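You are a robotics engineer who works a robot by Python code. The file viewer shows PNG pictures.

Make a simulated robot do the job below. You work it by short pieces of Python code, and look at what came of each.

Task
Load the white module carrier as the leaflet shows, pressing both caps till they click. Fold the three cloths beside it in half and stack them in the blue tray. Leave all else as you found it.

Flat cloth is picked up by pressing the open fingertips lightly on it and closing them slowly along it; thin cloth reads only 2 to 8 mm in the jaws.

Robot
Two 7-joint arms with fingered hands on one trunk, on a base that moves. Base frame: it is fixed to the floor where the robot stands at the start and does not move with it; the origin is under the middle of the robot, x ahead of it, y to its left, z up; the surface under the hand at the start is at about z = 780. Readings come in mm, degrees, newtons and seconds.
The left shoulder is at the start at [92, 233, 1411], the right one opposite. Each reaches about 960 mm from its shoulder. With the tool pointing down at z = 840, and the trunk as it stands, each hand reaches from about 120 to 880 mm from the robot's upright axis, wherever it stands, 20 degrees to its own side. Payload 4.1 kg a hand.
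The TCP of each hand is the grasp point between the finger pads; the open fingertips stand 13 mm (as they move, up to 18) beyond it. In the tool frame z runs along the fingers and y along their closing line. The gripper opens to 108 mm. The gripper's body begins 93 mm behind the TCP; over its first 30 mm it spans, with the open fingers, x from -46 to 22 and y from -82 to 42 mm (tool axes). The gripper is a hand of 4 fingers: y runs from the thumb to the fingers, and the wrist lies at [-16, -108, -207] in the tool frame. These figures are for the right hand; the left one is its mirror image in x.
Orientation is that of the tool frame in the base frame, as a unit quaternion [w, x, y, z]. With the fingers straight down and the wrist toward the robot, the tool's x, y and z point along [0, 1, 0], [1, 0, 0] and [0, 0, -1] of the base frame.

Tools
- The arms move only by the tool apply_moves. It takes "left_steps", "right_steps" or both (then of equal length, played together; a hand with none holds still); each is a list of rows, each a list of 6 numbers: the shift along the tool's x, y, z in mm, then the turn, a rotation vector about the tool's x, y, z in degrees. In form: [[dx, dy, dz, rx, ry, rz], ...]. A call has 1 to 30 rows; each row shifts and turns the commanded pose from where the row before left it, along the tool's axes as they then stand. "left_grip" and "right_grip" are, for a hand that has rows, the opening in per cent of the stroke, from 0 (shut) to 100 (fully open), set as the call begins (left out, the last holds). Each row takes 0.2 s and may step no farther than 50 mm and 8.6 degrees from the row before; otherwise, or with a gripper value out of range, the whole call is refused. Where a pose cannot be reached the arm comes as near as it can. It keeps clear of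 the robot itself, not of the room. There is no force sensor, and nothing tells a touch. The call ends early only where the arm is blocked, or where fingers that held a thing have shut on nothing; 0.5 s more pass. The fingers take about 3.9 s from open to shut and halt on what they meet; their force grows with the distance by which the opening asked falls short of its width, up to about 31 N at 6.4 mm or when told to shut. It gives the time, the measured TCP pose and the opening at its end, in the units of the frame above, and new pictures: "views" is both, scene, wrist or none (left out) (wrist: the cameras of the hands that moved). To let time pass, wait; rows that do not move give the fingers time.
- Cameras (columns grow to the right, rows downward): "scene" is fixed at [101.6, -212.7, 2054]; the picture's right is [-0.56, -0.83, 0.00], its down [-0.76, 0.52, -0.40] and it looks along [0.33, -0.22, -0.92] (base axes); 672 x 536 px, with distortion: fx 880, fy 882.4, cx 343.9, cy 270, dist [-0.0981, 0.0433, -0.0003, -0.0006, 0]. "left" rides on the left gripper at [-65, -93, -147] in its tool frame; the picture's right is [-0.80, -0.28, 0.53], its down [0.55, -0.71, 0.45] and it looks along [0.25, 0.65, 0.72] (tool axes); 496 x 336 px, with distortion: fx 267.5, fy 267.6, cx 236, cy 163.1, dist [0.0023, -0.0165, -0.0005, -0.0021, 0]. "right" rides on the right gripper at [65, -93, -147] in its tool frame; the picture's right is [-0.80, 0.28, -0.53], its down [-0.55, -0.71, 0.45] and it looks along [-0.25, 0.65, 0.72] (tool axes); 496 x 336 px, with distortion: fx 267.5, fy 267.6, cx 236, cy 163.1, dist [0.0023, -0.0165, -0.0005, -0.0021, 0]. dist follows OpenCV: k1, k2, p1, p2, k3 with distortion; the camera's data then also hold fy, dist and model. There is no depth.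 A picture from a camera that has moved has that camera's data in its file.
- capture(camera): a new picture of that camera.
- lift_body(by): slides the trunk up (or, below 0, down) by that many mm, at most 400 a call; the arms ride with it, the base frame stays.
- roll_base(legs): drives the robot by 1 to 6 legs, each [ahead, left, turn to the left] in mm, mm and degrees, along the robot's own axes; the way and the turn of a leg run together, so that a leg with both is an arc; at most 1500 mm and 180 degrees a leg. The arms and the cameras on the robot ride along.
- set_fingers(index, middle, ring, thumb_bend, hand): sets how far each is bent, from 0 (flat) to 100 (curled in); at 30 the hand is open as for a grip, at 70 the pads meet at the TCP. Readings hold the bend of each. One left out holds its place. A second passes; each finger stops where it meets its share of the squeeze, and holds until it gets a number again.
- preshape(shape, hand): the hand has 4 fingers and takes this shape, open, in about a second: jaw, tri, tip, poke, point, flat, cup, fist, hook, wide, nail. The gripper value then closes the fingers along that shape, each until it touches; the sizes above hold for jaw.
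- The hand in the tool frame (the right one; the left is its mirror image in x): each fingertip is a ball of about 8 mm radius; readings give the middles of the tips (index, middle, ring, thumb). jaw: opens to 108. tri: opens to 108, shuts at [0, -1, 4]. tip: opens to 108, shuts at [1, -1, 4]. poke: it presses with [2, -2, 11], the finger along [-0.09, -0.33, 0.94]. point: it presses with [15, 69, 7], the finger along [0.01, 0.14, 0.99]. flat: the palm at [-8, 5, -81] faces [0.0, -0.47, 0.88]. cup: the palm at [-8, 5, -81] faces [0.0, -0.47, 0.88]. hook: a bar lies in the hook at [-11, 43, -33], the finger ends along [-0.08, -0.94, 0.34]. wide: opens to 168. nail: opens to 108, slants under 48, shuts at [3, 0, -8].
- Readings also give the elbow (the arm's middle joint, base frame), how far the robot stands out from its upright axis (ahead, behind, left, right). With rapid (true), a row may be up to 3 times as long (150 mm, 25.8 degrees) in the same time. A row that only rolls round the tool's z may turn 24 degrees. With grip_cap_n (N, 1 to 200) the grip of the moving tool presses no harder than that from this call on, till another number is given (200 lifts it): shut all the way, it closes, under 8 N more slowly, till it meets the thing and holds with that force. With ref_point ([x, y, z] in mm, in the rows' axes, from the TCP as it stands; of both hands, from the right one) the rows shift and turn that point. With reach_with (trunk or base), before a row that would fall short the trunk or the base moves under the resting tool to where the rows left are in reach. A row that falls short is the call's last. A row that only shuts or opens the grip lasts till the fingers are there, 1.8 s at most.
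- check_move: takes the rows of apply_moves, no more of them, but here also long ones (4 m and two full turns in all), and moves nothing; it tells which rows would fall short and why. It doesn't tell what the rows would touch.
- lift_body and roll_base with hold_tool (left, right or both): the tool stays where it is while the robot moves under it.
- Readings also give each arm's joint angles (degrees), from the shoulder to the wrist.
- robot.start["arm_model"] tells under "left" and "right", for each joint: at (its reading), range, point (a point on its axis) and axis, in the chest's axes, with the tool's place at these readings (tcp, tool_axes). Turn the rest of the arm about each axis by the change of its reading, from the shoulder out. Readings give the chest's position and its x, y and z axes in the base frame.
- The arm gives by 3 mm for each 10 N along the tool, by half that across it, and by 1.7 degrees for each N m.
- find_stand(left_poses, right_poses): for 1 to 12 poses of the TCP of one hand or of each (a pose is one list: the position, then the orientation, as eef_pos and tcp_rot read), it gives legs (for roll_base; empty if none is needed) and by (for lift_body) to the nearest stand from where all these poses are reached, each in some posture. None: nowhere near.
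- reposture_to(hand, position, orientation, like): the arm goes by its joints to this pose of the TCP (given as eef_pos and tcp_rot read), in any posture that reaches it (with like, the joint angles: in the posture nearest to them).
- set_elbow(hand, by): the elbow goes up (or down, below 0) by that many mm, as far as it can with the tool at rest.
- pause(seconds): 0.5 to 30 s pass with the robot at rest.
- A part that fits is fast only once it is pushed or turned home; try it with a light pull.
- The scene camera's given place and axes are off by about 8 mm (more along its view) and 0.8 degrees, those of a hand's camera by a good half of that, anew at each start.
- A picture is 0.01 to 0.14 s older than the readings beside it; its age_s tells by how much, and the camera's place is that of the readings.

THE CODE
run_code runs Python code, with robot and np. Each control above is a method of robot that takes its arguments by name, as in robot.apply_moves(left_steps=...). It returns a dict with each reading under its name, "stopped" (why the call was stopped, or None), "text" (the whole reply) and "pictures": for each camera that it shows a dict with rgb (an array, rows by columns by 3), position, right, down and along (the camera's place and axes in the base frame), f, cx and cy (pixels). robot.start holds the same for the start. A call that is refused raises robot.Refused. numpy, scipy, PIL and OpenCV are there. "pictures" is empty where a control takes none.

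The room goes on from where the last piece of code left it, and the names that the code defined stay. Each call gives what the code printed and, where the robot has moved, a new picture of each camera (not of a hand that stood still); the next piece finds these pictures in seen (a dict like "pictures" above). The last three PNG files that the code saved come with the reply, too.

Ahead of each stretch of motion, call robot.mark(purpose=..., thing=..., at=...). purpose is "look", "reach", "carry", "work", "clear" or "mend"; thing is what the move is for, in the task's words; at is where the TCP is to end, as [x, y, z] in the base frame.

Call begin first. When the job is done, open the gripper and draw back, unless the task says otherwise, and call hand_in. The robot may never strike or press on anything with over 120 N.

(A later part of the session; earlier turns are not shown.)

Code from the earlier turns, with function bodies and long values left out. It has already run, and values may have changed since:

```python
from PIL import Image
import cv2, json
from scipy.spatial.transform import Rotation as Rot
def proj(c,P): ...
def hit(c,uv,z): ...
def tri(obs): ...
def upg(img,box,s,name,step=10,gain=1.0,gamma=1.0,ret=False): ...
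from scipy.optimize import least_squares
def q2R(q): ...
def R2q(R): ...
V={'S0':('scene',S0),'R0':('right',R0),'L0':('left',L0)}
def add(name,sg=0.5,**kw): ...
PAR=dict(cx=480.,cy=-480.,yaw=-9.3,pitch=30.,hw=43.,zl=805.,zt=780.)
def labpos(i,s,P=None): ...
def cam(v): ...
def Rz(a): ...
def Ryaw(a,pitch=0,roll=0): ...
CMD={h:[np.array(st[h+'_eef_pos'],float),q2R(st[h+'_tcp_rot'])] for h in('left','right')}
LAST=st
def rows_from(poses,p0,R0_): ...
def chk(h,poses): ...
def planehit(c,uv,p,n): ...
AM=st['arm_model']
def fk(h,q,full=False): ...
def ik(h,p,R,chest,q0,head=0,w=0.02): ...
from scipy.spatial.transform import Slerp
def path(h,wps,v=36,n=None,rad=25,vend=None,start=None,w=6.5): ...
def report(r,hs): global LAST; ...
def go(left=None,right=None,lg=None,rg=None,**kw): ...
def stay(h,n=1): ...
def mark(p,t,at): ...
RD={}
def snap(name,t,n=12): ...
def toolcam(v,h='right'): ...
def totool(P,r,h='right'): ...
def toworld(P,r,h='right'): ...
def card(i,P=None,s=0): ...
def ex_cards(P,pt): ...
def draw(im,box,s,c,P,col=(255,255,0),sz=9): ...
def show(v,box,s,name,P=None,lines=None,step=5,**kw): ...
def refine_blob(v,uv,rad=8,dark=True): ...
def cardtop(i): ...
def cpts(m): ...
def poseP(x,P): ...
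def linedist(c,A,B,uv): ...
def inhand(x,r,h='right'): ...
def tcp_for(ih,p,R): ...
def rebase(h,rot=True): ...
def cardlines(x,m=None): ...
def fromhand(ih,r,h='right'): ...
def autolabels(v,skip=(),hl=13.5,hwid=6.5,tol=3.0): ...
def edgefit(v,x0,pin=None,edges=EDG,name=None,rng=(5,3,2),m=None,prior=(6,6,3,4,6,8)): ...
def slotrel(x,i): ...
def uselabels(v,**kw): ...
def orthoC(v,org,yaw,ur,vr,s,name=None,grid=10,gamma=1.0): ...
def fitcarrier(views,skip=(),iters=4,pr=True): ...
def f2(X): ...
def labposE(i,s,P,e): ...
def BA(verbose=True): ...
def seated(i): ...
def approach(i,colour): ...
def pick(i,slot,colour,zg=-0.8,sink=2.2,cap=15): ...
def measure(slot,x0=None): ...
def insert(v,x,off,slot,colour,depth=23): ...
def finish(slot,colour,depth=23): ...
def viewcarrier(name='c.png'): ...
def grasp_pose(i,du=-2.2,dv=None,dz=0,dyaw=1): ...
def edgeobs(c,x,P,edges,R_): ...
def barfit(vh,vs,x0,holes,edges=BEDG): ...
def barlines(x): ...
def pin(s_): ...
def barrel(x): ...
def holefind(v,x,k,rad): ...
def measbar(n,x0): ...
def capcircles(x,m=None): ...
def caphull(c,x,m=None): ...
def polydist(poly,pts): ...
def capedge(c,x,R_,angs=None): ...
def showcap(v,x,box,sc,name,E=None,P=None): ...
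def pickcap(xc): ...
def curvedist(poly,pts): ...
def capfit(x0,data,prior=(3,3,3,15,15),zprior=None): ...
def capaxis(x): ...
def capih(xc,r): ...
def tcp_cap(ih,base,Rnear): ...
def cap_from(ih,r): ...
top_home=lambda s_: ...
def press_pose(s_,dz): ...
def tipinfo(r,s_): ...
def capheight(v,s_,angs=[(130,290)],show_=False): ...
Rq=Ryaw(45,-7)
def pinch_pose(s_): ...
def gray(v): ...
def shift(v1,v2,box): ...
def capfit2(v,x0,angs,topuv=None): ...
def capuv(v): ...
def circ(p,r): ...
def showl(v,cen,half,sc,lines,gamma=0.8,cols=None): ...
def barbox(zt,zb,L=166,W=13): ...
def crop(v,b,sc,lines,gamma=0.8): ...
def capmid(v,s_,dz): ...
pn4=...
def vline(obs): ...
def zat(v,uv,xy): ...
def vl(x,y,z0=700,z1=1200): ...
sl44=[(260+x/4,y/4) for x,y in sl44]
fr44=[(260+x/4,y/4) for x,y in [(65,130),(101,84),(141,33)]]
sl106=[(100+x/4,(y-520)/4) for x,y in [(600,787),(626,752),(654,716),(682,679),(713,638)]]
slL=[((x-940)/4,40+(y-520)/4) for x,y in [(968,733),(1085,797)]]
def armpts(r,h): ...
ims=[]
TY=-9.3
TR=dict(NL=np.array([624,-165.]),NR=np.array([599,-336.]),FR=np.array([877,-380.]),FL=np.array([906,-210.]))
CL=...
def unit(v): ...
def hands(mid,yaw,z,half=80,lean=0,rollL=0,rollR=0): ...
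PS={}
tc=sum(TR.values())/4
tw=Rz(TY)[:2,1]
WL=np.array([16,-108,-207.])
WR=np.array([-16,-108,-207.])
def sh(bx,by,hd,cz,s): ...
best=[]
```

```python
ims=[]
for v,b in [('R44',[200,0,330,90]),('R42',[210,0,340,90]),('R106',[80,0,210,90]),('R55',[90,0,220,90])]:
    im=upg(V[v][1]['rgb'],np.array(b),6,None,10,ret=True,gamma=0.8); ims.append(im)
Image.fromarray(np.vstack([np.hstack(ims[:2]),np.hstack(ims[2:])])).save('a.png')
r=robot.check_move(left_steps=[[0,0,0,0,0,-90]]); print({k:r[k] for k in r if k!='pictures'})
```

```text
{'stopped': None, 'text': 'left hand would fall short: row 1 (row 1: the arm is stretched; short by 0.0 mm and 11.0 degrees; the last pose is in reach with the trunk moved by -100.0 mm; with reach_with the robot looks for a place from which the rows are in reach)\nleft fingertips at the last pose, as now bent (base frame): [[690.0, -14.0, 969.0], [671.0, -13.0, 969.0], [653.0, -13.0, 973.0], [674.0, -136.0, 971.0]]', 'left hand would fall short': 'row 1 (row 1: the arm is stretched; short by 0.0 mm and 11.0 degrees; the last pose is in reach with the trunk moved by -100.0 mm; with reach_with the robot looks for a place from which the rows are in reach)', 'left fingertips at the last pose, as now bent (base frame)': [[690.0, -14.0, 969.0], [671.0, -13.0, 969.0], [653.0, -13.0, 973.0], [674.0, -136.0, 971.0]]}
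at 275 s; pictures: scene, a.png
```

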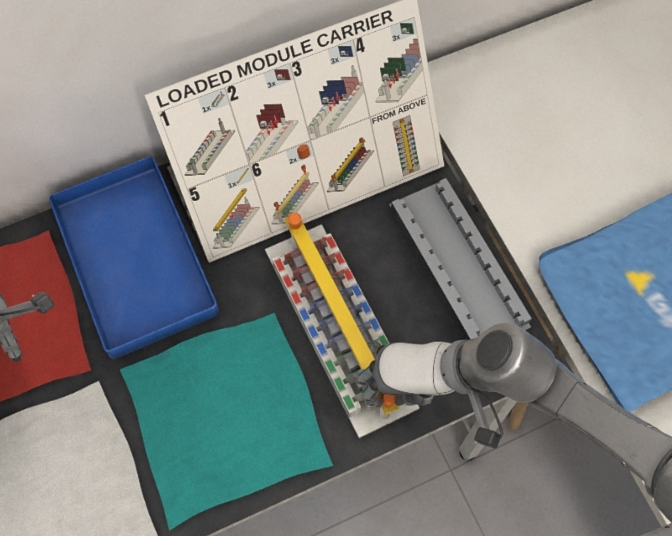

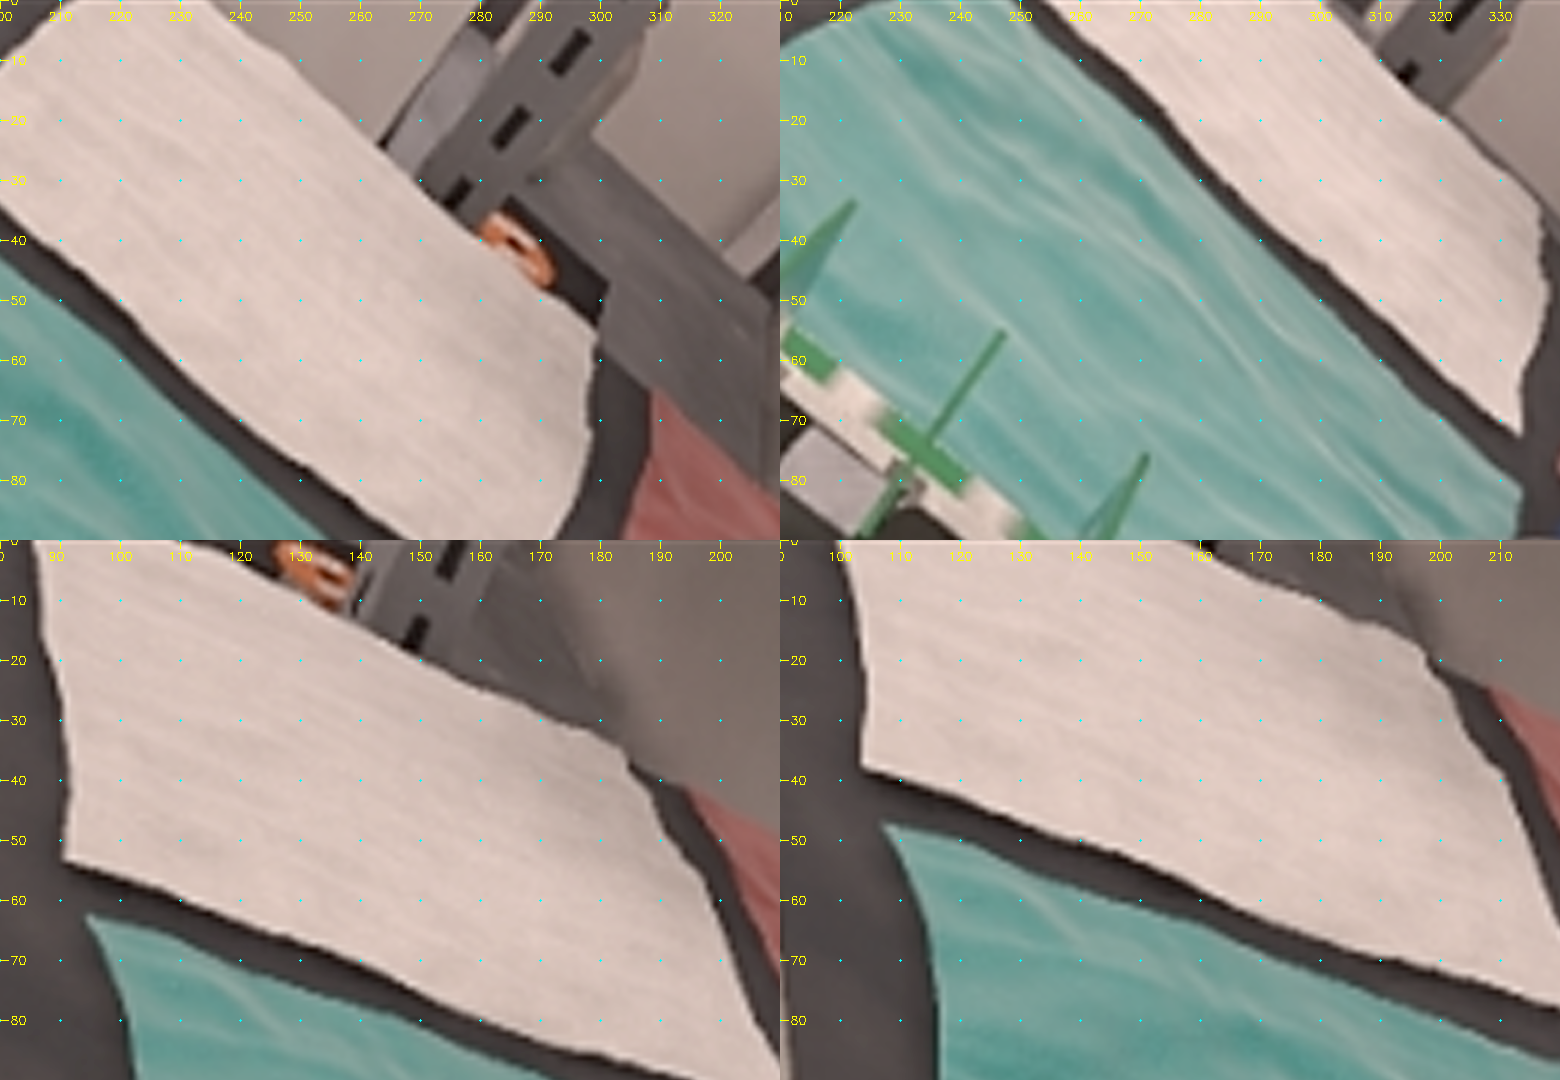

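```python
print('white FL',tri([(cam('R44'),(299.3,55)),(cam('R42'),(336.5,34)),(cam('R106'),(183.8,34.5)),(cam('R55'),(197,17.5))]))
print('white NR',tri([(cam('R106'),(90.5,53.3)),(cam('R55'),(103.5,37.8))]), hit(cam('R106'),(90.5,53.3),783))
print('red NL',tri([(cam('R44'),(308.7,64.7)),(cam('R106'),(194.5,41)),(cam('R55'),(208,24))]))
for z in (781,784): print(z,[hit(cam(v),u,z).round(0) for v,u in [('R44',(299.3,55)),('R42',(336.5,34)),('R106',(183.8,34.5))]])
print('front upright slots',vline([('R44',(276,32.3)),('R44',(285.3,21)),('R44',(295,8.7)),('R106',(149.3,15.5)),('R106',(155,2.5)),('R42',(314.5,12))]))
print('table left edge',hit(cam('R44'),(304,63),780.5))
```

```text
white FL (array([634.77, 111.89, 786.47]), [array([ 0.1, -0.1]), array([ 0.3, -0.2]), array([-0.1,  0.3]), array([-0.2,  0.1])])
white NR (array([356.11, -85.31, 778.69]), [array([ 0.1, -0. ]), array([-0.1,  0. ])]) [353.09 -92.52 783.  ]
red NL (array([671.12, 106.97, 783.75]), [array([ 0.1, -0.1]), array([-0. ,  0.1]), array([-0.,  0.])])
781 [array([640., 126., 781.]), array([642., 132., 781.]), array([646., 128., 781.])]
784 [array([637., 118., 784.]), array([637., 119., 784.]), array([641., 120., 784.])]
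front upright slots [564.89 178.18]
table left edge [656.62 103.45 780.5 ]
at 275 s; pictures: none, as the robot has not moved
```

```python
CL['white']=(np.array([376,29.]),np.array([626,-11.])); CL['red']=(np.array([654,-11.]),np.array([903,-60.]))
for n,(a,b) in CL.items():
    PS[n]=hands((a+b)/2,np.degrees(np.arctan2(*(b-a)[::-1])),794,rollL=4)
a,b=CL['teal']; PS['teal_hi']=hands((a+b)/2+[20,5],-12,930,rollL=4)
res=[]
for hd in (-25,-20,-15,-10,-5):
  for bx in (100,120,140,160,180):
    for by in (-100,-130,-160,-190,-220,-250):
      for cz in (1200,1240,1280,1320):
        dl=[np.linalg.norm(L[0]+L[1]@WL-sh(bx,by,hd,cz,1)) for L,R_ in PS.values()]; dr=[np.linalg.norm(R_[0]+R_[1]@WR-sh(bx,by,hd,cz,-1)) for L,R_ in PS.values()]
        res.append((min((705-max(dl+dr))*2,min(dl+dr)-240),max(dl+dr),min(dl+dr),hd,bx,by,cz))
for b in sorted(res)[::-1][:14]: print(np.round(b))
```

```text
[  70.  670.  310.  -25.  180. -100. 1320.]
[  65.  672.  310.  -25.  120. -100. 1200.]
[  64.  668.  304.  -25.  160. -100. 1280.]
[  64.  668.  304.  -25.  140. -100. 1240.]
[  59.  675.  299.  -20.  180. -160. 1320.]
[  56.  677.  303.  -20.  140. -130. 1280.]
[  56.  676.  296.  -25.  140. -160. 1200.]
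[  55.  663.  295.  -20.  180. -130. 1320.]
[  55.  676.  295.  -20.  120. -160. 1200.]
[  55.  678.  303.  -20.  120. -130. 1240.]
[  54.  678.  305.  -25.  160. -130. 1280.]
[  54.  676.  294.  -20.  180. -100. 1320.]
[  53.  679.  305.  -25.  140. -130. 1240.]
[  52.  673.  292.  -25.  180. -160. 1280.]
at 275 s; pictures: none, as the robot has not moved
```

```python
SU=unit([378,-63,0]); SW=np.array([-SU[1],SU[0],0]); S0_=np.array([565,181,0.])-SU*20
def shelf_d(p):
    d=np.asarray(p)-S0_; a=d@SU; b=d@SW
    return np.hypot(max(-a,0),max(-b,0))
def wall_d(p): return ((965+0.16*(p[1]-117))-p[0])*0.987
def armclear(P):
    # P: joint points; elbow P[3], P[4] forearm start, P[5] wrist
    out=[]
    for a,b,r0,r1 in [(P[2],P[3],55,62),(P[3],P[4],62,50),(P[4],P[5],48,36),(P[5],P[5],52,52)]:
        for t in np.linspace(0,1,12): out.append(shelf_d(a+(b-a)*t)-(r0+(r1-r0)*t))
    return min(out)
def swivel(h,p,R,chest,hd,seed,ang):
    Rc=Rz(hd); pc=Rc.T@(np.asarray(p)-chest); Rr=Rc.T@R; rg=np.array(AM[h]['range']); s=1 if h=='left' else -1
    def f(q):
        P,Q,J=fk(h,q,True); ax=unit(J[5]-J[1]); dn=unit(np.array([0,0,-1.])+ax*ax[2]); out=np.cross(ax,dn)*s
        e=J[3]-J[1]; a=np.degrees(np.arctan2(e@out,e@dn))
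        return np.r_[P-pc,3*np.degrees(Rot.from_matrix(Q.T@Rr).as_rotvec()),(a-ang+180)%360-180]
    sol=least_squares(f,np.clip(seed,rg[:,0]+1,rg[:,1]-1),bounds=(rg[:,0],rg[:,1]))
    return sol.x,np.linalg.norm(sol.fun),fk(h,sol.x,True)[2]@Rc.T+chest
for st in [(160,-220,-10,1250),(150,-170,-17,1260)]:
    print(st); ch=np.array([st[0],st[1],st[3]])
    for n in ['teal','white','red','tray_end']:
        q=np.array(AM['left']['at'],float); s=''
        for ang in (160,130,100,70,40,10):
            q,e,J=swivel('left',*PS[n][0],ch,st[2],q,ang)
            s+=f'\n     {ang} e{e:.0f} q{np.round(q).astype(int).tolist()} elb{J[3].round(0)} clr{armclear(J):.0f}'
        print('  ',n,s)
```

```text
(160, -220, -10, 1250)
   teal 
     160 e8 q[98, 20, -147, 107, -69, -24, 155] elb[ 663.  -74. 1304.] clr173
     130 e0 q[86, 33, -135, 111, -43, -15, 113] elb[ 670.   27. 1249.] clr73
     100 e0 q[64, 44, -111, 124, 21, -28, 33] elb[ 627.  132. 1146.] clr-24
     70 e0 q[37, 42, -78, 127, 42, -51, -3] elb[ 538.  172. 1024.] clr-47
     40 e0 q[17, 28, -53, 127, 44, -74, -24] elb[426. 135. 923.] clr67
     10 e0 q[3, 8, -35, 125, 37, -94, -44] elb[322.  35. 870.] clr207
   white 
     160 e2 q[89, 66, -147, 129, 108, 11, -60] elb[ 594.  223. 1323.] clr-62
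     130 e0 q[61, 81, -113, 130, 73, -10, -36] elb[ 507.  315. 1257.] clr-45
     100 e0 q[14, 76, -51, 130, 81, -40, -49] elb[ 406.  351. 1146.] clr-35
     70 e0 q[-5, 56, -20, 129, 77, -67, -55] elb[ 325.  313. 1023.] clr-10
     40 e0 q[-8, 32, -2, 128, 69, -94, -62] elb[280. 209. 923.] clr15
     10 e4 q[-5, 11, 11, 127, 57, -115, -72] elb[280.  84. 874.] clr15
   red 
     160 e10 q[82, 45, -147, 66, 30, 45, 36] elb[ 653.  114. 1247.] clr-14
     130 e0 q[73, 50, -127, 61, 4, 46, 51] elb[ 635.  153. 1212.] clr-46
     100 e0 q[57, 51, -88, 52, -36, 55, 71] elb[ 603.  180. 1142.] clr-62
     70 e0 q[44, 44, -47, 47, -73, 70, 80] elb[ 575.  168. 1071.] clr-54
     40 e0 q[37, 31, -9, 47, -108, 87, 80] elb[ 555.  123. 1014.] clr-16
     10 e0 q[37, 17, 25, 51, -142, 101, 72] elb[547.  54. 983.] clr16
   tray_end 
     160 e7 q[92, 20, -147, 73, 55, 28, 37] elb[ 666.  -66. 1263.] clr165
     130 e0 q[84, 26, -131, 64, 16, 27, 63] elb[ 668.  -14. 1220.] clr114
     100 e0 q[70, 29, -100, 53, -36, 37, 93] elb[ 652.   24. 1148.] clr79
     70 e0 q[56, 25, -62, 49, -77, 54, 104] elb[ 620.   25. 1074.] clr83
     40 e0 q[46, 15, -26, 49, -111, 71, 103] elb[ 581.   -8. 1015.] clr122
     10 e0 q[42, 1, 6, 52, -141, 84, 94] elb[543. -68. 984.] clr184
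(150, -170, -17, 1260)
   teal 
     160 e10 q[96, 22, -147, 105, -62, -25, 152] elb[ 671.  -75. 1301.] clr156
     130 e0 q[85, 33, -136, 110, -39, -19, 114] elb[ 685.   14. 1252.] clr83
     100 e0 q[63, 44, -111, 121, 14, -28, 42] elb[ 655.  122. 1150.] clr-19
     70 e0 q[37, 42, -78, 125, 37, -49, 4] elb[ 570.  172. 1031.] clr-54
     40 e0 q[17, 28, -53, 124, 40, -70, -19] elb[456. 149. 931.] clr34
     10 e0 q[3, 8, -35, 123, 34, -89, -40] elb[342.  62. 880.] clr175
   white 
     160 e0 q[86, 66, -144, 130, 126, 15, -73] elb[ 634.  221. 1321.] clr-62
     130 e1 q[54, 81, -117, 122, 4, 0, 31] elb[ 545.  331. 1248.] clr-50
     100 e0 q[8, 76, -50, 132, 70, -36, -38] elb[ 442.  375. 1147.] clr-41
     70 e0 q[-9, 55, -19, 131, 70, -63, -49] elb[ 350.  342. 1028.] clr-19
     40 e0 q[-12, 30, -2, 130, 64, -90, -58] elb[291. 241. 930.] clr11
     10 e0 q[-7, 6, 13, 129, 52, -114, -72] elb[279.  96. 879.] clr15
   red 
     160 e8 q[81, 49, -147, 72, 35, 40, 33] elb[ 674.  130. 1261.] clr-29
     130 e0 q[71, 55, -125, 65, 5, 40, 52] elb[ 654.  177. 1222.] clr-62
     100 e0 q[53, 55, -84, 57, -38, 50, 74] elb[ 621.  208. 1147.] clr-62
     70 e0 q[38, 47, -43, 52, -75, 67, 84] elb[ 587.  197. 1071.] clr-62
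     40 e0 q[32, 33, -6, 52, -108, 84, 84] elb[ 561.  149. 1009.] clr-35
     10 e0 q[33, 18, 27, 55, -140, 99, 76] elb[548.  75. 977.] clr16
   tray_end 
     160 e6 q[91, 22, -147, 73, 60, 26, 35] elb[ 676.  -59. 1266.] clr147
     130 e0 q[82, 29, -131, 64, 19, 24, 63] elb[ 681.   -5. 1222.] clr103
     100 e0 q[68, 32, -99, 53, -36, 35, 95] elb[ 666.   33. 1152.] clr68
     70 e0 q[54, 27, -61, 48, -78, 51, 106] elb[ 634.   36. 1079.] clr69
     40 e0 q[45, 17, -24, 48, -112, 68, 105] elb[ 593.    7. 1022.] clr105
     10 e0 q[41, 3, 8, 51, -142, 81, 96] elb[552. -49. 991.] clr160
at 275 s; pictures: none, as the robot has not moved
```

```python
def hands(mid,yaw,z,half=80,lean=0,roll=(32,28),tw=(0,0),pit=(-1.3,-1.3)):
    u=np.array([np.cos(np.radians(yaw)),np.sin(np.radians(yaw)),0]); w=np.array([-u[1],u[0],0]); m=np.r_[mid[:2],z]
    Rl=Rot.from_rotvec(u*np.radians(lean)).as_matrix()
    RL=Rl@Rot.from_rotvec(-w*np.radians(roll[0])).as_matrix()@Ryaw(yaw-90,pit[0])@Rz(tw[0]); RR=Rl@Rot.from_rotvec(-w*np.radians(roll[1])).as_matrix()@Ryaw(yaw+90,pit[1])@Rz(tw[1])
    return (m+half*u,RL),(m-half*u,RR)
for t in (7,-7):
    L,R_=hands([0,0],0,0,tw=(t,-t)); print(t,'left idx-thumb',(L[1]@[-8,66,1]).round(1),'right',(R_[1]@[8,66,1]).round(1),(L[1]@WL).round(0),(R_[1]@WR).round(0))
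```

```text
7 left idx-thumb [-13.8 -64.5  -8.1] right [-14.3  64.5  -7.1] [-84. 110. 189.] [ -70. -110.  194.]
-7 left idx-thumb [ -0.2 -66.5   0.5] right [-0.1 66.5  0.5] [-106.  114.  175.] [ -94. -114.  182.]
at 275 s; pictures: none, as the robot has not moved
```

```python
TW=(-7,7)
def mkPS(roll):
    PS={}
    for n,(a,b) in CL.items(): PS[n]=hands((a+b)/2,np.degrees(np.arctan2(*(b-a)[::-1])),792,roll=roll,tw=TW)
    PS['tray_end']=hands(tc-35*tw,TY,800,roll=roll,tw=TW); PS['tray_hi']=hands(tc+80*tw,TY,925,roll=roll,tw=TW)
    a,b=CL['teal']; PS['teal_hi']=hands((a+b)/2+[20,5],-12,925,roll=roll,tw=TW)
    return PS
PS=mkPS((36,30))
for n,(L,R_) in PS.items(): print(n,L[0].round(0),R_[0].round(0),'wrists',(L[0]+L[1]@WL).round(0),(R_[0]+R_[1]@WR).round(0),'shelf',round(shelf_d(L[0]+L[1]@WL)-52))
# elbow circle model
q=np.array([50,30,-70,60,0,30,0.]); 
tab=[]
for q4 in np.arange(2,145,2):
    q[3]=q4; J=fk('left',q,True)[2]; ax=J[5]-J[1]; d=np.linalg.norm(ax); ax/=d
    tab.append([d]+[x for k in (3,4) for x in ((J[k]-J[1])@ax,np.linalg.norm(np.cross(J[k]-J[1],ax)))])
tab=np.array(tab); print(tab[::8].round(0))
tab=tab[np.argmax(tab[:,0]):][::-1]
def worst(S,W,angs=range(30,151,10)):
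    d=np.linalg.norm(W-S); ax=(W-S)/d; dn=unit(np.array([0,0,-1.])+ax*ax[2]); out=np.cross(ax,dn)
    a3,r3,a4,r4=[np.interp(d,tab[:,0],tab[:,k]) for k in range(1,5)]; o=[]
    for an in angs:
        e=dn*np.cos(np.radians(an))+out*np.sin(np.radians(an))
        o.append(armclear([S,S,S,S+a3*ax+r3*e,S+a4*ax+r4*e,W]))
    return min(o)
res=[]
for hd in (-10,-5,0,5,10):
  for bx in (20,50,80,110,140):
    for by in (-240,-270,-300,-330,-360):
      for cz in (1140,1190,1240):
        SL=sh(bx,by,hd,cz,1); SR=sh(bx,by,hd,cz,-1)
        dl=[np.linalg.norm(L[0]+L[1]@WL-SL) for L,R_ in PS.values()]; dr=[np.linalg.norm(R_[0]+R_[1]@WR-SR) for L,R_ in PS.values()]
        if max(dl+dr)>695 or min(dl+dr)<270: continue
        c=min(worst(SL,PS[n][0][0]+PS[n][0][1]@WL,(70,90,110)) for n in ('white','red'))
        res.append((c,max(dl),max(dr),min(dl+dr),hd,bx,by,cz))
for b in sorted(res)[::-1][:25]: print(np.round(b))
```

```text
teal [ 537. -278.  792.] [ 382. -242.  792.] wrists [ 448. -141.  959.] [ 259. -331.  970.] shelf 287
white [580.  -4. 792.] [422.  22. 792.] wrists [481. 127. 959.] [305. -75. 970.] shelf 33
red [857. -51. 792.] [700. -20. 792.] wrists [763.  84. 959.] [ 580. -112.  970.] shelf 12
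tray_end [ 825. -320.  800.] [ 667. -294.  800.] wrists [ 727. -189.  967.] [ 550. -391.  978.] shelf 286
tray_hi [ 843. -207.  925.] [ 685. -181.  925.] wrists [ 745.  -75. 1092.] [ 569. -277. 1103.] shelf 171
teal_hi [ 558. -272.  925.] [ 401. -238.  925.] wrists [ 466. -136. 1092.] [ 280. -329. 1103.] shelf 278
[[717. 382.  43. 488.  45.]
 [717. 382.  43. 491.  59.]
 [703. 375.  81. 485.  84.]
 [676. 363. 126. 471. 111.]
 [636. 344. 170. 448. 139.]
 [584. 321. 212. 418. 164.]
 [521. 293. 249. 380. 187.]
 [448. 261. 282. 337. 206.]
 [367. 229. 308. 290. 220.]]
[  12.  693.  685.  310.    0.   50. -360. 1140.]
[  12.  692.  664.  306.    5.  110. -360. 1240.]
[  12.  690.  627.  272.   10.  110. -360. 1190.]
[  12.  683.  647.  282.    5.   80. -360. 1140.]
[  12.  682.  680.  308.    0.   80. -360. 1190.]
[  11.  693.  678.  303.    0.   80. -330. 1240.]
[   7.  683.  631.  290.   10.  140. -360. 1240.]
[   5.  685.  664.  284.    0.   50. -330. 1140.]
[   5.  675.  681.  318.    0.  110. -360. 1240.]
[   2.  693.  659.  273.    0.   50. -300. 1190.]
[   2.  672.  645.  285.    5.  110. -360. 1190.]
[   0.  688.  684.  296.   -5.   20. -300. 1140.]
[   0.  666.  665.  296.    0.   80. -360. 1140.]
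[  -1.  683.  643.  281.    5.  110. -330. 1240.]
[  -5.  666.  648.  300.    5.  140. -360. 1240.]
[  -6.  673.  659.  283.    0.   80. -330. 1190.]
[  -6.  668.  682.  301.   -5.   50. -330. 1140.]
[  -6.  686.  659.  281.    0.   80. -300. 1240.]
[  -7.  650.  683.  292.   -5.   80. -360. 1140.]
[  -8.  656.  662.  297.    0.  110. -360. 1190.]
[  -9.  656.  629.  272.    5.  110. -360. 1140.]
[ -10.  690.  678.  290.   -5.   50. -270. 1240.]
[ -11.  677.  678.  290.   -5.   50. -300. 1190.]
[ -13.  667.  660.  293.    0.  110. -330. 1240.]
[ -14.  650.  665.  293.    0.  140. -360. 1240.]
at 275 s; pictures: none, as the robot has not moved
```

```python
def carrier_d(p):
    d=Rz(PAR['yaw']).T@(np.asarray(p)-[PAR['cx'],PAR['cy'],780])
    b1=np.linalg.norm(np.maximum(np.abs(d-[0,0,51])-[168,12,51],0)); b2=np.linalg.norm(np.maximum(np.abs(d-[0,0,36])-[135,50,36],0))
    return min(b1,b2,p[2]-785)
def armclear2(P,fn):
    out=[]
    for a,b,r0,r1 in [(P[2],P[3],55,62),(P[3],P[4],62,50),(P[4],P[5],48,36),(P[5],P[5],52,52)]:
        for t in np.linspace(0,1,12): out.append(fn(a+(b-a)*t)-(r0+(r1-r0)*t))
    return min(out)
st=(80,-345,0,1240); ch=np.array([st[0],st[1],st[3]])
for rr in (10,30):
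  PS=mkPS((36,rr)); print('roll',rr)
  for n in ['teal','white','red','tray_end']:
    q=np.array(LAST['right_joint angles'],float); s=''
    for ang in (120,90,60,30):
        q,e,J=swivel('right',*PS[n][1],ch,st[2],q,ang)
        s+=f'\n     {ang} e{e:.0f} q{np.round(q).astype(int).tolist()} elb{J[3].round(0)} clr{armclear2(J,carrier_d):.0f}'
    print('  ',n,s)
for n in ['teal','white','red','tray_end','tray_hi']:
    q=np.array(AM['left']['at'],float); s=''
    for ang in (130,100,70,40):
        q,e,J=swivel('left',*PS[n][0],ch,st[2],q,ang)
        s+=f'\n     {ang} e{e:.0f} q{np.round(q).astype(int).tolist()} elb{J[3].round(0)} clr{armclear(J):.0f}'
    print(' L ',n,s)
```

```text
roll 10
   teal 
     120 e85 q[28, 27, -62, 117, -143, 58, 172] elb[ 347. -712.  938.] clr36
     90 e59 q[21, 22, -57, 120, -151, 67, 172] elb[ 308. -689.  908.] clr26
     60 e33 q[16, 18, -55, 122, -158, 73, 172] elb[ 279. -671.  891.] clr16
     30 e6 q[13, 15, -54, 124, -163, 76, 172] elb[ 253. -655.  879.] clr9
   white 
     120 e0 q[97, -19, -122, 84, 23, -38, 100] elb[ 462. -334. 1209.] clr157
     90 e0 q[77, -14, -108, 85, 23, -50, 72] elb[ 470. -389. 1114.] clr157
     60 e0 q[56, -13, -95, 83, 18, -59, 47] elb[ 425. -421. 1017.] clr79
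     30 e0 q[36, -17, -81, 81, 8, -65, 24] elb[ 339. -420.  946.] clr9
   red 
     120 e0 q[86, -16, -141, 30, 2, 14, 121] elb[ 473. -370. 1151.] clr157
     90 e0 q[78, -16, -111, 19, -48, 24, 137] elb[ 463. -376. 1116.] clr157
     60 e4 q[73, -20, -88, 8, -68, 30, 130] elb[ 439. -354. 1103.] clr157
     30 e5 q[73, -23, -86, 3, -66, 32, 126] elb[ 429. -342. 1102.] clr158
   tray_end 
     120 e2 q[82, 30, -111, 79, -91, 10, 172] elb[ 542. -645. 1215.] clr95
     90 e0 q[62, 32, -80, 81, -109, 32, 165] elb[ 502. -694. 1111.] clr95
     60 e0 q[44, 25, -51, 81, -121, 51, 151] elb[ 441. -684. 1006.] clr70
     30 e0 q[30, 11, -25, 83, -137, 68, 135] elb[ 374. -619.  930.] clr26
roll 30
   teal 
     120 e0 q[90, -7, -141, 126, 1, -90, 109] elb[ 507. -413. 1185.] clr101
     90 e0 q[69, 7, -129, 124, -9, -91, 81] elb[ 505. -533. 1080.] clr77
     60 e0 q[45, 16, -113, 123, -19, -86, 52] elb[ 425. -623.  972.] clr19
     30 e0 q[20, 17, -94, 122, -26, -78, 24] elb[ 285. -655.  890.] clr6
   white 
     120 e9 q[92, -23, -122, 85, 19, -59, 89] elb[ 443. -320. 1179.] clr136
     90 e0 q[75, -20, -114, 82, 13, -66, 71] elb[ 441. -358. 1100.] clr134
     60 e0 q[54, -18, -102, 80, 1, -70, 48] elb[ 399. -398. 1006.] clr76
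     30 e0 q[33, -19, -90, 77, -13, -68, 26] elb[ 313. -410.  937.] clr4
   red 
     120 e15 q[84, -17, -116, 25, -87, 17, 172] elb[ 463. -359. 1145.] clr140
     90 e10 q[71, -14, -74, 33, -136, 30, 172] elb[ 465. -393. 1099.] clr137
     60 e0 q[59, -14, -53, 41, -159, 37, 167] elb[ 444. -410. 1049.] clr114
     30 e11 q[51, -18, -34, 43, -164, 38, 147] elb[ 415. -406. 1016.] clr82
   tray_end 
     120 e0 q[82, 28, -126, 97, -16, -37, 87] elb[ 542. -638. 1206.] clr78
     90 e0 q[61, 33, -100, 101, -1, -40, 47] elb[ 493. -702. 1098.] clr75
     60 e0 q[40, 28, -73, 103, 9, -48, 11] elb[ 415. -702.  987.] clr43
     30 e0 q[24, 14, -51, 103, 12, -57, -20] elb[ 329. -638.  906.] clr2
 L  teal 
     130 e0 q[76, 46, -133, 111, -57, -34, 90] elb[ 499.   79. 1205.] clr53
     100 e0 q[51, 55, -104, 116, -32, -22, 45] elb[ 408.  156. 1109.] clr79
     70 e0 q[23, 50, -70, 125, 15, -32, -19] elb[ 295.  160. 1000.] clr184
     40 e0 q[4, 32, -43, 128, 35, -52, -55] elb[196.  84. 907.] clr271
 L  white 
     130 e0 q[51, 82, -105, 115, 60, 13, -49] elb[ 303.  252. 1225.] clr33
     100 e0 q[12, 74, -53, 98, -34, 24, 34] elb[ 215.  255. 1116.] clr33
     70 e0 q[-3, 54, -16, 92, -75, 49, 59] elb[ 161.  202. 1006.] clr33
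     40 e0 q[-4, 32, 10, 92, -97, 74, 61] elb[153. 104. 916.] clr33
 L  red 
     130 e0 q[69, 45, -125, 51, 37, 42, 6] elb[ 487.   83. 1160.] clr11
     100 e0 q[58, 45, -97, 42, 2, 44, 23] elb[ 461.   95. 1110.] clr11
     70 e0 q[49, 40, -62, 33, -37, 52, 35] elb[ 446.   78. 1063.] clr11
     40 e0 q[44, 30, -17, 28, -82, 64, 40] elb[ 441.   44. 1029.] clr11
 L  tray_end 
     130 e0 q[80, 31, -111, 77, 123, 4, -74] elb[ 538.  -25. 1202.] clr146
     100 e0 q[65, 34, -95, 78, 60, -5, -27] elb[ 506.   20. 1127.] clr107
     70 e0 q[50, 30, -63, 78, 68, -28, -57] elb[ 463.   18. 1043.] clr123
     40 e0 q[39, 19, -38, 77, 59, -46, -71] elb[423. -30. 975.] clr184
 L  tray_hi 
     130 e0 q[90, 49, -123, 87, 59, 14, -8] elb[ 507.   67. 1295.] clr62
     100 e0 q[70, 51, -93, 72, -24, 22, 57] elb[ 482.  104. 1198.] clr36
     70 e0 q[53, 43, -52, 65, -73, 42, 81] elb[ 458.   91. 1099.] clr53
     40 e0 q[43, 28, -17, 64, -103, 63, 82] elb[ 440.   32. 1020.] clr106
at 275 s; pictures: none, as the robot has not moved
```

```python
def swang(h,J):
    s=1 if h=='left' else -1; ax=unit(J[5]-J[1]); dn=unit(np.array([0,0,-1.])+ax*ax[2]); out=np.cross(ax,dn)*s; e=J[3]-J[1]
    return np.degrees(np.arctan2(e@out,e@dn))
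for v in ['R0','R1','R6','R19','R28','R37','R43','R47','R53','R55','R66','R98']:
    print(v,round(swang('right',armpts(RD[v],'right'))) if v in RD else None,end='; ')
print('left',swang('left',armpts(LAST,'left')))
PS=mkPS((32,30))
for st in [(50,-130,-20,1290),(50,-180,-10,1250),(20,-200,-12,1200)]:
    print(st); ch=np.array([st[0],st[1],st[3]])
    for h,i in (('right',1),('left',0)):
      for ang in (100,70):
        q=np.array([60,10,-110,110,0,-70,70.]) if h=='right' else np.array([50,50,-100,110,-30,-22,45.]); s=''
        for n in ['teal','teal_hi','tray_hi','tray_end','white']:
            q,e,J=swivel(h,*PS[n][i],ch,st[2],q,ang)
            s+=f'\n      {n:9s} e{e:.0f} q{np.round(q).astype(int).tolist()} elb{J[3].round(0)} clr{armclear2(J,carrier_d) if i else armclear(J):.0f}'
        print('  ',h,ang,s)
```

```text
R0 135; R1 113; R6 108; R19 102; R28 100; R37 126; R43 83; R47 97; R53 89; R55 96; R66 68; R98 101; left 126.36314504910244
(50, -130, -20, 1290)
   right 100 
      teal      e0 q[58, 35, -125, 118, -34, -50, 63] elb[ 283. -626. 1126.] clr87
      teal_hi   e0 q[69, 41, -120, 137, -18, -55, 53] elb[ 308. -647. 1210.] clr199
      tray_hi   e0 q[78, 23, -103, 92, 20, -21, 32] elb[ 393. -538. 1232.] clr231
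      tray_end  e1 q[64, 29, -104, 72, -31, 0, 68] elb[ 337. -583. 1151.] clr79
      white     e0 q[75, -9, -127, 97, -7, -57, 76] elb[ 402. -344. 1150.] clr134
   right 70 
      teal      e0 q[33, 41, -99, 121, -21, -43, 26] elb[ 150. -642. 1038.] clr87
      teal_hi   e0 q[42, 43, -92, 141, -2, -59, 17] elb[ 197. -656. 1080.] clr156
      tray_hi   e0 q[59, 21, -77, 95, 37, -40, -7] elb[ 348. -537. 1120.] clr164
      tray_end  e0 q[47, 27, -75, 87, 43, -27, -27] elb[ 277. -578. 1065.] clr76
      white     e0 q[54, -1, -113, 97, -9, -57, 47] elb[ 337. -402. 1048.] clr109
   left 100 
      teal      e0 q[58, 40, -112, 105, -25, -41, 64] elb[ 554.  129. 1139.] clr-8
      teal_hi   e0 q[67, 50, -107, 124, -7, -46, 52] elb[ 576.  160. 1224.] clr-43
      tray_hi   e0 q[64, 53, -88, 88, 51, -14, -8] elb[ 570.  181. 1226.] clr-62
      tray_end  e5 q[62, 29, -100, 56, 17, 0, 30] elb[ 560.   44. 1141.] clr74
      white     e0 q[7, 69, -62, 110, -28, -8, 35] elb[ 360.  385. 1133.] clr26
   left 70 
      teal      e0 q[34, 39, -83, 108, -10, -40, 24] elb[ 468.  186. 1038.] clr15
      teal_hi   e0 q[40, 45, -75, 127, 8, -54, 15] elb[ 503.  200. 1087.] clr-18
      tray_hi   e0 q[46, 45, -53, 88, 59, -36, -37] elb[ 533.  181. 1124.] clr-49
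      tray_end  e0 q[51, 26, -68, 63, 51, -21, -30] elb[ 529.   57. 1084.] clr66
      white     e0 q[-12, 51, -28, 122, 40, -32, -47] elb[ 253.  359. 1036.] clr26
(50, -180, -10, 1250)
   right 100 
      teal      e0 q[62, 33, -131, 128, -30, -68, 69] elb[ 389. -610. 1103.] clr76
      teal_hi   e10 q[75, 39, -125, 144, -18, -69, 64] elb[ 414. -624. 1198.] clr189
      tray_hi   e0 q[79, 32, -101, 102, 19, -31, 38] elb[ 445. -573. 1217.] clr222
      tray_end  e0 q[64, 39, -103, 92, -7, -17, 48] elb[ 387. -638. 1139.] clr78
      white     e0 q[79, -7, -123, 102, 1, -65, 77] elb[ 445. -335. 1136.] clr134
   right 70 
      teal      e0 q[37, 40, -105, 129, -25, -60, 38] elb[ 260. -664. 1010.] clr54
      teal_hi   e19 q[49, 41, -102, 144, -14, -70, 36] elb[ 322. -662. 1066.] clr124
      tray_hi   e0 q[59, 28, -73, 104, 31, -48, 4] elb[ 402. -575. 1092.] clr143
      tray_end  e0 q[43, 36, -72, 99, 28, -33, -9] elb[ 318. -635. 1032.] clr62
      white     e0 q[57, -1, -109, 102, -5, -67, 50] elb[ 393. -397. 1024.] clr92
   left 100 
      teal      e0 q[63, 39, -112, 110, -21, -36, 57] elb[ 518.  147. 1125.] clr-16
      teal_hi   e0 q[73, 48, -105, 126, 0, -40, 45] elb[ 531.  176. 1211.] clr-46
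      tray_hi   e0 q[72, 46, -86, 86, 77, -19, -34] elb[ 536.  163. 1208.] clr-39
      tray_end  e0 q[68, 25, -98, 64, 57, -7, -12] elb[ 537.   39. 1131.] clr83
      white     e0 q[21, 72, -70, 117, 7, -10, 3] elb[ 321.  372. 1123.] clr26
   left 70 
      teal      e0 q[38, 39, -84, 114, 1, -40, 12] elb[ 430.  191. 1013.] clr53
      teal_hi   e0 q[46, 43, -73, 130, 19, -54, 7] elb[ 467.  200. 1066.] clr18
      tray_hi   e0 q[55, 40, -55, 85, 69, -40, -46] elb[ 508.  159. 1109.] clr-17
      tray_end  e0 q[56, 22, -68, 64, 62, -25, -42] elb[ 506.   45. 1065.] clr83
      white     e0 q[-1, 54, -31, 123, 53, -38, -55] elb[ 230.  340. 1011.] clr26
(20, -200, -12, 1200)
   right 100 
      teal      e0 q[70, 31, -125, 132, -20, -67, 66] elb[ 374. -622. 1093.] clr73
      teal_hi   e13 q[85, 38, -118, 144, -5, -63, 65] elb[ 391. -632. 1212.] clr191
      tray_hi   e0 q[85, 28, -97, 98, 33, -31, 29] elb[ 419. -570. 1196.] clr214
      tray_end  e0 q[71, 36, -102, 93, 10, -18, 37] elb[ 372. -642. 1121.] clr78
      white     e0 q[84, -7, -115, 102, 7, -61, 71] elb[ 418. -359. 1118.] clr134
   right 70 
      teal      e0 q[44, 36, -102, 133, -14, -65, 34] elb[ 262. -668.  976.] clr41
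      teal_hi   e23 q[57, 36, -92, 144, 4, -73, 33] elb[ 329. -655. 1045.] clr116
      tray_hi   e0 q[66, 23, -71, 98, 39, -49, 0] elb[ 391. -568. 1074.] clr133
      tray_end  e0 q[51, 32, -72, 98, 36, -37, -10] elb[ 317. -638. 1009.] clr54
      white     e0 q[61, -3, -102, 102, 3, -67, 44] elb[ 371. -406.  999.] clr64
   left 100 
      teal      e0 q[63, 48, -107, 116, -13, -34, 49] elb[ 493.  161. 1107.] clr-5
      teal_hi   e0 q[74, 57, -100, 130, 10, -37, 37] elb[ 497.  187. 1195.] clr-14
      tray_hi   e0 q[74, 51, -81, 84, 91, -25, -46] elb[ 513.  149. 1185.] clr-14
      tray_end  e0 q[70, 32, -90, 69, 74, -13, -30] elb[ 523.   40. 1110.] clr84
      white     e0 q[17, 78, -57, 124, 40, -14, -24] elb[ 291.  363. 1107.] clr26
   left 70 
      teal      e0 q[37, 44, -75, 121, 12, -43, 4] elb[409. 192. 981.] clr74
      teal_hi   e0 q[46, 49, -64, 133, 30, -56, 1] elb[ 447.  196. 1041.] clr36
      tray_hi   e0 q[57, 44, -50, 83, 76, -44, -50] elb[ 493.  143. 1087.] clr4
      tray_end  e0 q[57, 28, -63, 68, 67, -31, -46] elb[ 494.   43. 1037.] clr88
      white     e0 q[-2, 57, -20, 126, 62, -43, -57] elb[217. 329. 982.] clr26
at 275 s; pictures: none, as the robot has not moved
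```

```python
def yawed(P,dyaw): return (P[0],Rz(dyaw)@P[1])
def mkPS2():
    PS={}
    for n,rr in (('teal',20),('white',20),('red',30)):
        a,b=CL[n]; PS[n]=hands((a+b)/2,np.degrees(np.arctan2(*(b-a)[::-1])),792,roll=(34,rr),tw=TW)
    PS['red']=(yawed(PS['red'][0],7),PS['red'][1])
    PS['tray_end']=hands(tc-35*tw,TY,800,roll=(34,20),tw=TW); PS['tray_hi']=hands(tc+80*tw,TY,915,roll=(34,20),tw=TW)
    a,b=CL['teal']; PS['teal_hi']=hands((a+b)/2+[30,5],-12,915,roll=(34,20),tw=TW)
    return PS
PS=mkPS2(); res=[]
for hd in (-5,0,5,10,15):
  for bx in (40,70,100,130,160):
    for by in (-300,-330,-360,-390,-420):
      for cz in (1160,1200,1240,1280):
        SL=sh(bx,by,hd,cz,1); SR=sh(bx,by,hd,cz,-1)
        dl=[np.linalg.norm(L[0]+L[1]@WL-SL) for L,R_ in PS.values()]; dr=[np.linalg.norm(R_[0]+R_[1]@WR-SR) for L,R_ in PS.values()]
        if max(dl+dr)>692 or min(dl+dr)<285: continue
        c=min(worst(SL,P[0][0]+P[0][1]@WL,(70,90,110,130)) for P in PS.values())
        if c<12: continue
        ch=np.array([bx,by,cz]); q,e,J=swivel('right',*PS['white'][1],ch,hd,np.array([77,-14,-108,85,23,-50,72.]),90)
        res.append((c,max(dl),max(dr),min(dl+dr),q[1],hd,bx,by,cz))
for b in sorted(res)[::-1][:40]: print(np.round(b))
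```

```text
[  26.  689.  685.  352.  -23.   10.  160. -420. 1280.]
[  26.  689.  624.  286.  -11.   15.  130. -390. 1200.]
[  26.  689.  650.  325.  -19.   15.  160. -420. 1240.]
[  26.  686.  658.  316.  -17.   10.  130. -390. 1240.]
[  26.  686.  634.  303.  -13.   15.  130. -420. 1160.]
[  26.  684.  645.  298.  -11.   10.  100. -390. 1160.]
[  26.  681.  666.  328.  -19.   10.  130. -420. 1200.]
[  26.  680.  676.  324.  -18.    5.  100. -390. 1200.]
[  26.  677.  686.  336.  -20.    5.  100. -420. 1160.]
[  26.  673.  634.  310.  -17.   15.  160. -420. 1200.]
[  26.  671.  667.  330.  -23.   10.  160. -420. 1240.]
[  26.  667.  652.  317.  -17.   10.  130. -420. 1160.]
[  26.  664.  683.  320.  -23.    5.  130. -420. 1200.]
[  23.  679.  627.  299.  -15.   15.  160. -390. 1240.]
[  23.  679.  662.  331.  -22.   10.  160. -390. 1280.]
[  22.  684.  659.  301.  -10.    5.   70. -360. 1160.]
[  22.  686.  670.  314.  -15.    5.  100. -360. 1240.]
[  22.  659.  620.  299.  -15.   15.  160. -420. 1160.]
[  20.  680.  690.  328.  -16.    0.   70. -360. 1200.]
[  20.  688.  623.  295.  -14.   15.  160. -360. 1280.]
[  19.  671.  642.  300.  -15.   10.  130. -390. 1200.]
[  19.  650.  670.  307.  -22.    5.  130. -420. 1160.]
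[  19.  666.  663.  314.  -16.    5.  100. -390. 1160.]
[  19.  655.  651.  312.  -22.   10.  160. -420. 1200.]
[  19.  655.  684.  312.  -23.    5.  160. -420. 1240.]
[  18.  670.  675.  329.  -22.    5.  130. -390. 1240.]
[  17.  690.  651.  288.   -8.    5.   70. -330. 1200.]
[  16.  688.  685.  320.  -14.    0.   70. -330. 1240.]
[  16.  686.  676.  312.   -9.    0.   40. -330. 1160.]
[  14.  679.  671.  324.  -20.    5.  130. -360. 1280.]
[  13.  678.  636.  290.  -13.   10.  130. -360. 1240.]
at 275 s; pictures: none, as the robot has not moved
```

```python
ST=dict(x=100,y=-375,h=6.0,z=1215)
def tonow(P,st=ST):
    cur=LAST['robot x, y, heading']; Rr=Rz(cur[2]-st['h'])
    return (Rr@(np.asarray(P[0])-[st['x'],st['y'],st['z']])+[cur[0],cur[1],LAST['chest position'][2]],Rr@P[1])
def chk2(Ls,Rs,pr=True):
    r=robot.check_move(left_steps=rows_from(Ls,*CMD['left']),right_steps=rows_from(Rs,*CMD['right']))
    t='\n'.join(l for l in r['text'].split('\n') if 'fingertips' not in l)
    if pr: print(t)
    return t
rebase('left')
def up(PP,dz): return tuple((P[0]+[0,0,dz],P[1]) for P in PP)
seq=[up(PS['teal'],208),up(PS['teal'],33),PS['teal'],PS['teal_hi'],PS['tray_hi'],PS['tray_end'],PS['tray_hi'],up(PS['white'],60),PS['white'],up(PS['white'],120)]
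L=[(CMD['left'][0]+[-20,-20,0],CMD['left'][1])]+[seq[0][0]]+[tonow(s[0]) for s in seq[1:]]
R_=[(CMD['right'][0]+[0,0,50],CMD['right'][1])]+[seq[0][1]]+[tonow(s[1]) for s in seq[1:]]
chk2(L,R_)
seq=[up(PS['teal'],208),up(PS['teal'],33),PS['tray_hi'],up(PS['red'],50),PS['red'],up(PS['red'],100),PS['tray_end']]
L=[(CMD['left'][0]+[-20,-20,0],CMD['left'][1])]+[seq[0][0]]+[tonow(s[0]) for s in seq[1:]]
R_=[(CMD['right'][0]+[0,0,50],CMD['right'][1])]+[seq[0][1]]+[tonow(s[1]) for s in seq[1:]]
chk2(L,R_)
def pl(P): return [float(x) for x in P[0]]+[float(x) for x in R2q(P[1])]
r=robot.find_stand(left_poses=[pl(P[0]) for P in PS.values()],right_poses=[pl(P[1]) for P in PS.values()]); print(r['text'])
```

```text
right hand would fall short: row 10 (row 10: the arm would meet the robot's body; short by 6.0 mm and 0.0 degrees; another posture of the arm reaches the last pose; with reach_with the robot looks for a place from which the rows are in reach)
every row is in reach
legs: [[225.0, -150.0, 0.0], [0.0, 0.0, -15.0]]
by: 0.0
at 275 s; pictures: scene
```

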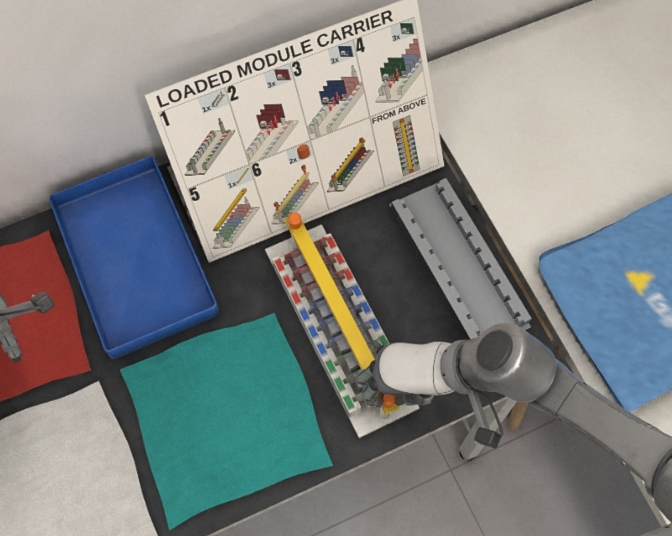

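```python
for st in [dict(x=100,y=-375,h=6,z=1215),dict(x=95,y=-368,h=9,z=1215),dict(x=80,y=-360,h=7,z=1190),dict(x=110,y=-375,h=12,z=1215)]:
  for rr in (8,20):
    a,b=CL['white']; W_=hands((a+b)/2,np.degrees(np.arctan2(*(b-a)[::-1])),789,roll=(34,rr),tw=TW)
    seq=[up(PS['teal'],208),up(PS['teal'],33),PS['teal'],PS['teal_hi'],PS['tray_hi'],PS['tray_end'],PS['tray_hi'],up(W_,60),W_,up(W_,120),PS['tray_hi'],up(PS['red'],50),up(PS['red'],-3)]
    L=[(CMD['left'][0]+[-20,-20,0],CMD['left'][1])]+[seq[0][0]]+[tonow(s[0],st) for s in seq[1:]]
    R_=[(CMD['right'][0]+[0,0,50],CMD['right'][1])]+[seq[0][1]]+[tonow(s[1],st) for s in seq[1:]]
    SL=sh(st['x'],st['y'],st['h'],st['z'],1)
    try: t=chk2(L,R_,False)
    except Exception as e: t=str(e)
    print(st,rr,t[:170],[round(worst(SL,P[0][0]+P[0][1]@WL,(70,90,110,130))) for P in PS.values()],round(np.linalg.norm(PS['red'][0][0]+PS['red'][0][1]@WL-SL)))
```

```text
{'x': 100, 'y': -375, 'h': 6, 'z': 1215} 8 every row is in reach [61, 30, 26, 124, 60, 69] 684
{'x': 100, 'y': -375, 'h': 6, 'z': 1215} 20 right hand would fall short: row 10 (row 10: the arm would meet the robot's body; short by 9.0 mm and 0.0 degrees; another posture of the arm reaches the last pose; with  [61, 30, 26, 124, 60, 69] 684
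{'x': 95, 'y': -368, 'h': 9, 'z': 1215} 8 every row is in reach [69, 30, 26, 138, 70, 77] 697
{'x': 95, 'y': -368, 'h': 9, 'z': 1215} 20 every row is in reach [69, 30, 26, 138, 70, 77] 697
{'x': 80, 'y': -360, 'h': 7, 'z': 1190} 8 right hand would fall short: row 5, 9 (row 5: the arm would meet the robot's body; short by 18.0 mm and 0.0 degrees; another posture of the arm reaches the last pose; wit [70, 30, 26, 134, 68, 84] 692
{'x': 80, 'y': -360, 'h': 7, 'z': 1190} 20 right hand would fall short: row 5, 9 (row 5: the arm would meet the robot's body; short by 18.0 mm and 0.0 degrees; another posture of the arm reaches the last pose; wit [70, 30, 26, 134, 68, 84] 692
{'x': 110, 'y': -375, 'h': 12, 'z': 1215} 8 right hand would fall short: row 5 (row 5: the arm would meet the robot's body; short by 18.0 mm and 0.0 degrees; another posture of the arm reaches the last pose; with r [70, 30, 26, 138, 71, 78] 697
{'x': 110, 'y': -375, 'h': 12, 'z': 1215} 20 right hand would fall short: row 5 (row 5: the arm would meet the robot's body; short by 18.0 mm and 0.0 degrees; another posture of the arm reaches the last pose; with r [70, 30, 26, 138, 71, 78] 697
at 275 s; pictures: scene
```

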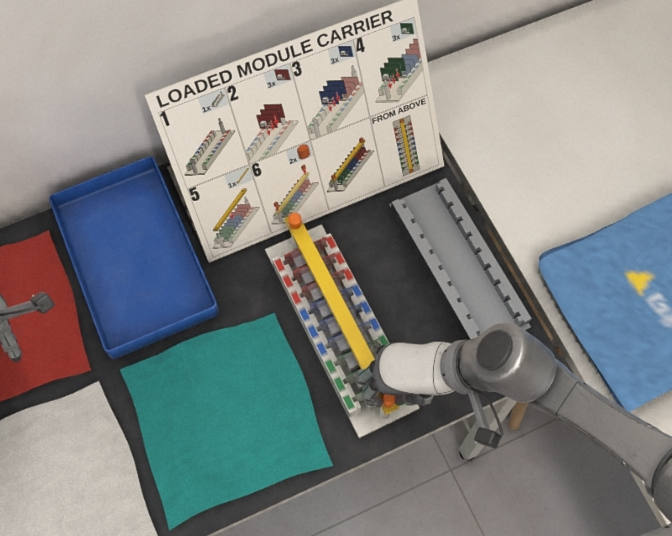

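```python
mark('clear','near cap',pn4+[0,0,40])
r=go(right=[(pn4+[0,0,0.6],Rq),(pn4,Rq),(pn4,Rq),(pn4+[0,0,0.5],Rq)],rg=38,grip_cap_n=200)
r=go(right=path('right',[(pn4+[0,4,42],Rq)],v=16))
r=robot.preshape(shape='tip',hand='right'); report(r,['right'])
r=robot.preshape(shape='tip',hand='left'); report(r,['left']); rebase('left')
print(r['left_fingertips'],r['right_fingertips'])
def pathW(h,P1,n,lift=0):
    """wrist goes straight, orientation slerps"""
    Wv=WL if h=='left' else WR; p0,R0_=CMD[h]; w0=p0+R0_@Wv; w1=P1[0]+P1[1]@Wv
    sl=Slerp([0,1],Rot.from_matrix([R0_,P1[1]])); kk=np.arange(n)+0.5; vv=np.minimum(1,np.minimum((kk+0.3)/3,(n-kk+0.1)/3.9)); ss=np.cumsum(vv)/vv.sum(); ss[-1]=1
    return [((w0+(w1-w0)*s)-sl(s).as_matrix()@Wv+[0,0,lift*np.sin(np.pi*s)],sl(s).as_matrix()) for s in ss]
a,b=CL['teal']; yawT=np.degrees(np.arctan2(*(b-a)[::-1]))
H0=hands((a+b)/2,yawT,1000,roll=(34,12),tw=TW)
Lp=pathW('left',H0[0],19); Rp_=pathW('right',H0[1],19)
print(np.abs(np.array(rows_from(Lp,*CMD['left']))).max(0),np.linalg.norm(np.array(rows_from(Lp,*CMD['left']))[:,3:],axis=1).max())
chk2(Lp,Rp_)
```

```text
right t 275.8 pos [ 321.7 -461.5  878.3] err [0.8 0.9 0.1] roterr [ 0.12 -0.12 -0.15] w 39.1 q [-31.  65. -13.  95. -57.  32.  88.]
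right t 277.2 pos [ 321.4 -457.7  920.3] err [0.5 0.7 0.6] roterr [ 0.08 -0.24 -0.  ] w 40.9 q [-35.  70. -10. 101. -56.  30.  91.]
right t 278.1 pos [ 321.5 -457.6  920.1] err [0.6 0.8 0.4] roterr [ 0.12 -0.12 -0.15] w 105.1 q [-35.  70. -10. 101. -56.  30.  91.]
left t 279.0 pos [682.5 -76.2 972.3] err [ 0.   0.2 -0.1] roterr [0. 0. 0.] w 104.7 q [  92.   14. -123.   85.   46.  -50.  122.]
[[-0.3, 60.4, 2.7], [10.6, -4.8, -49.3], [27.0, -7.8, -55.5], [6.7, -60.5, 1.8]] [[-0.3, 60.7, 2.7], [-9.9, -3.9, -49.6], [-26.2, -8.2, -59.6], [-7.1, -61.5, 1.9]]
[15.45  8.84  6.39  2.02  1.3   5.84] 6.311898346885212
every row is in reach
at 279 s; pictures: scene, right, left
```

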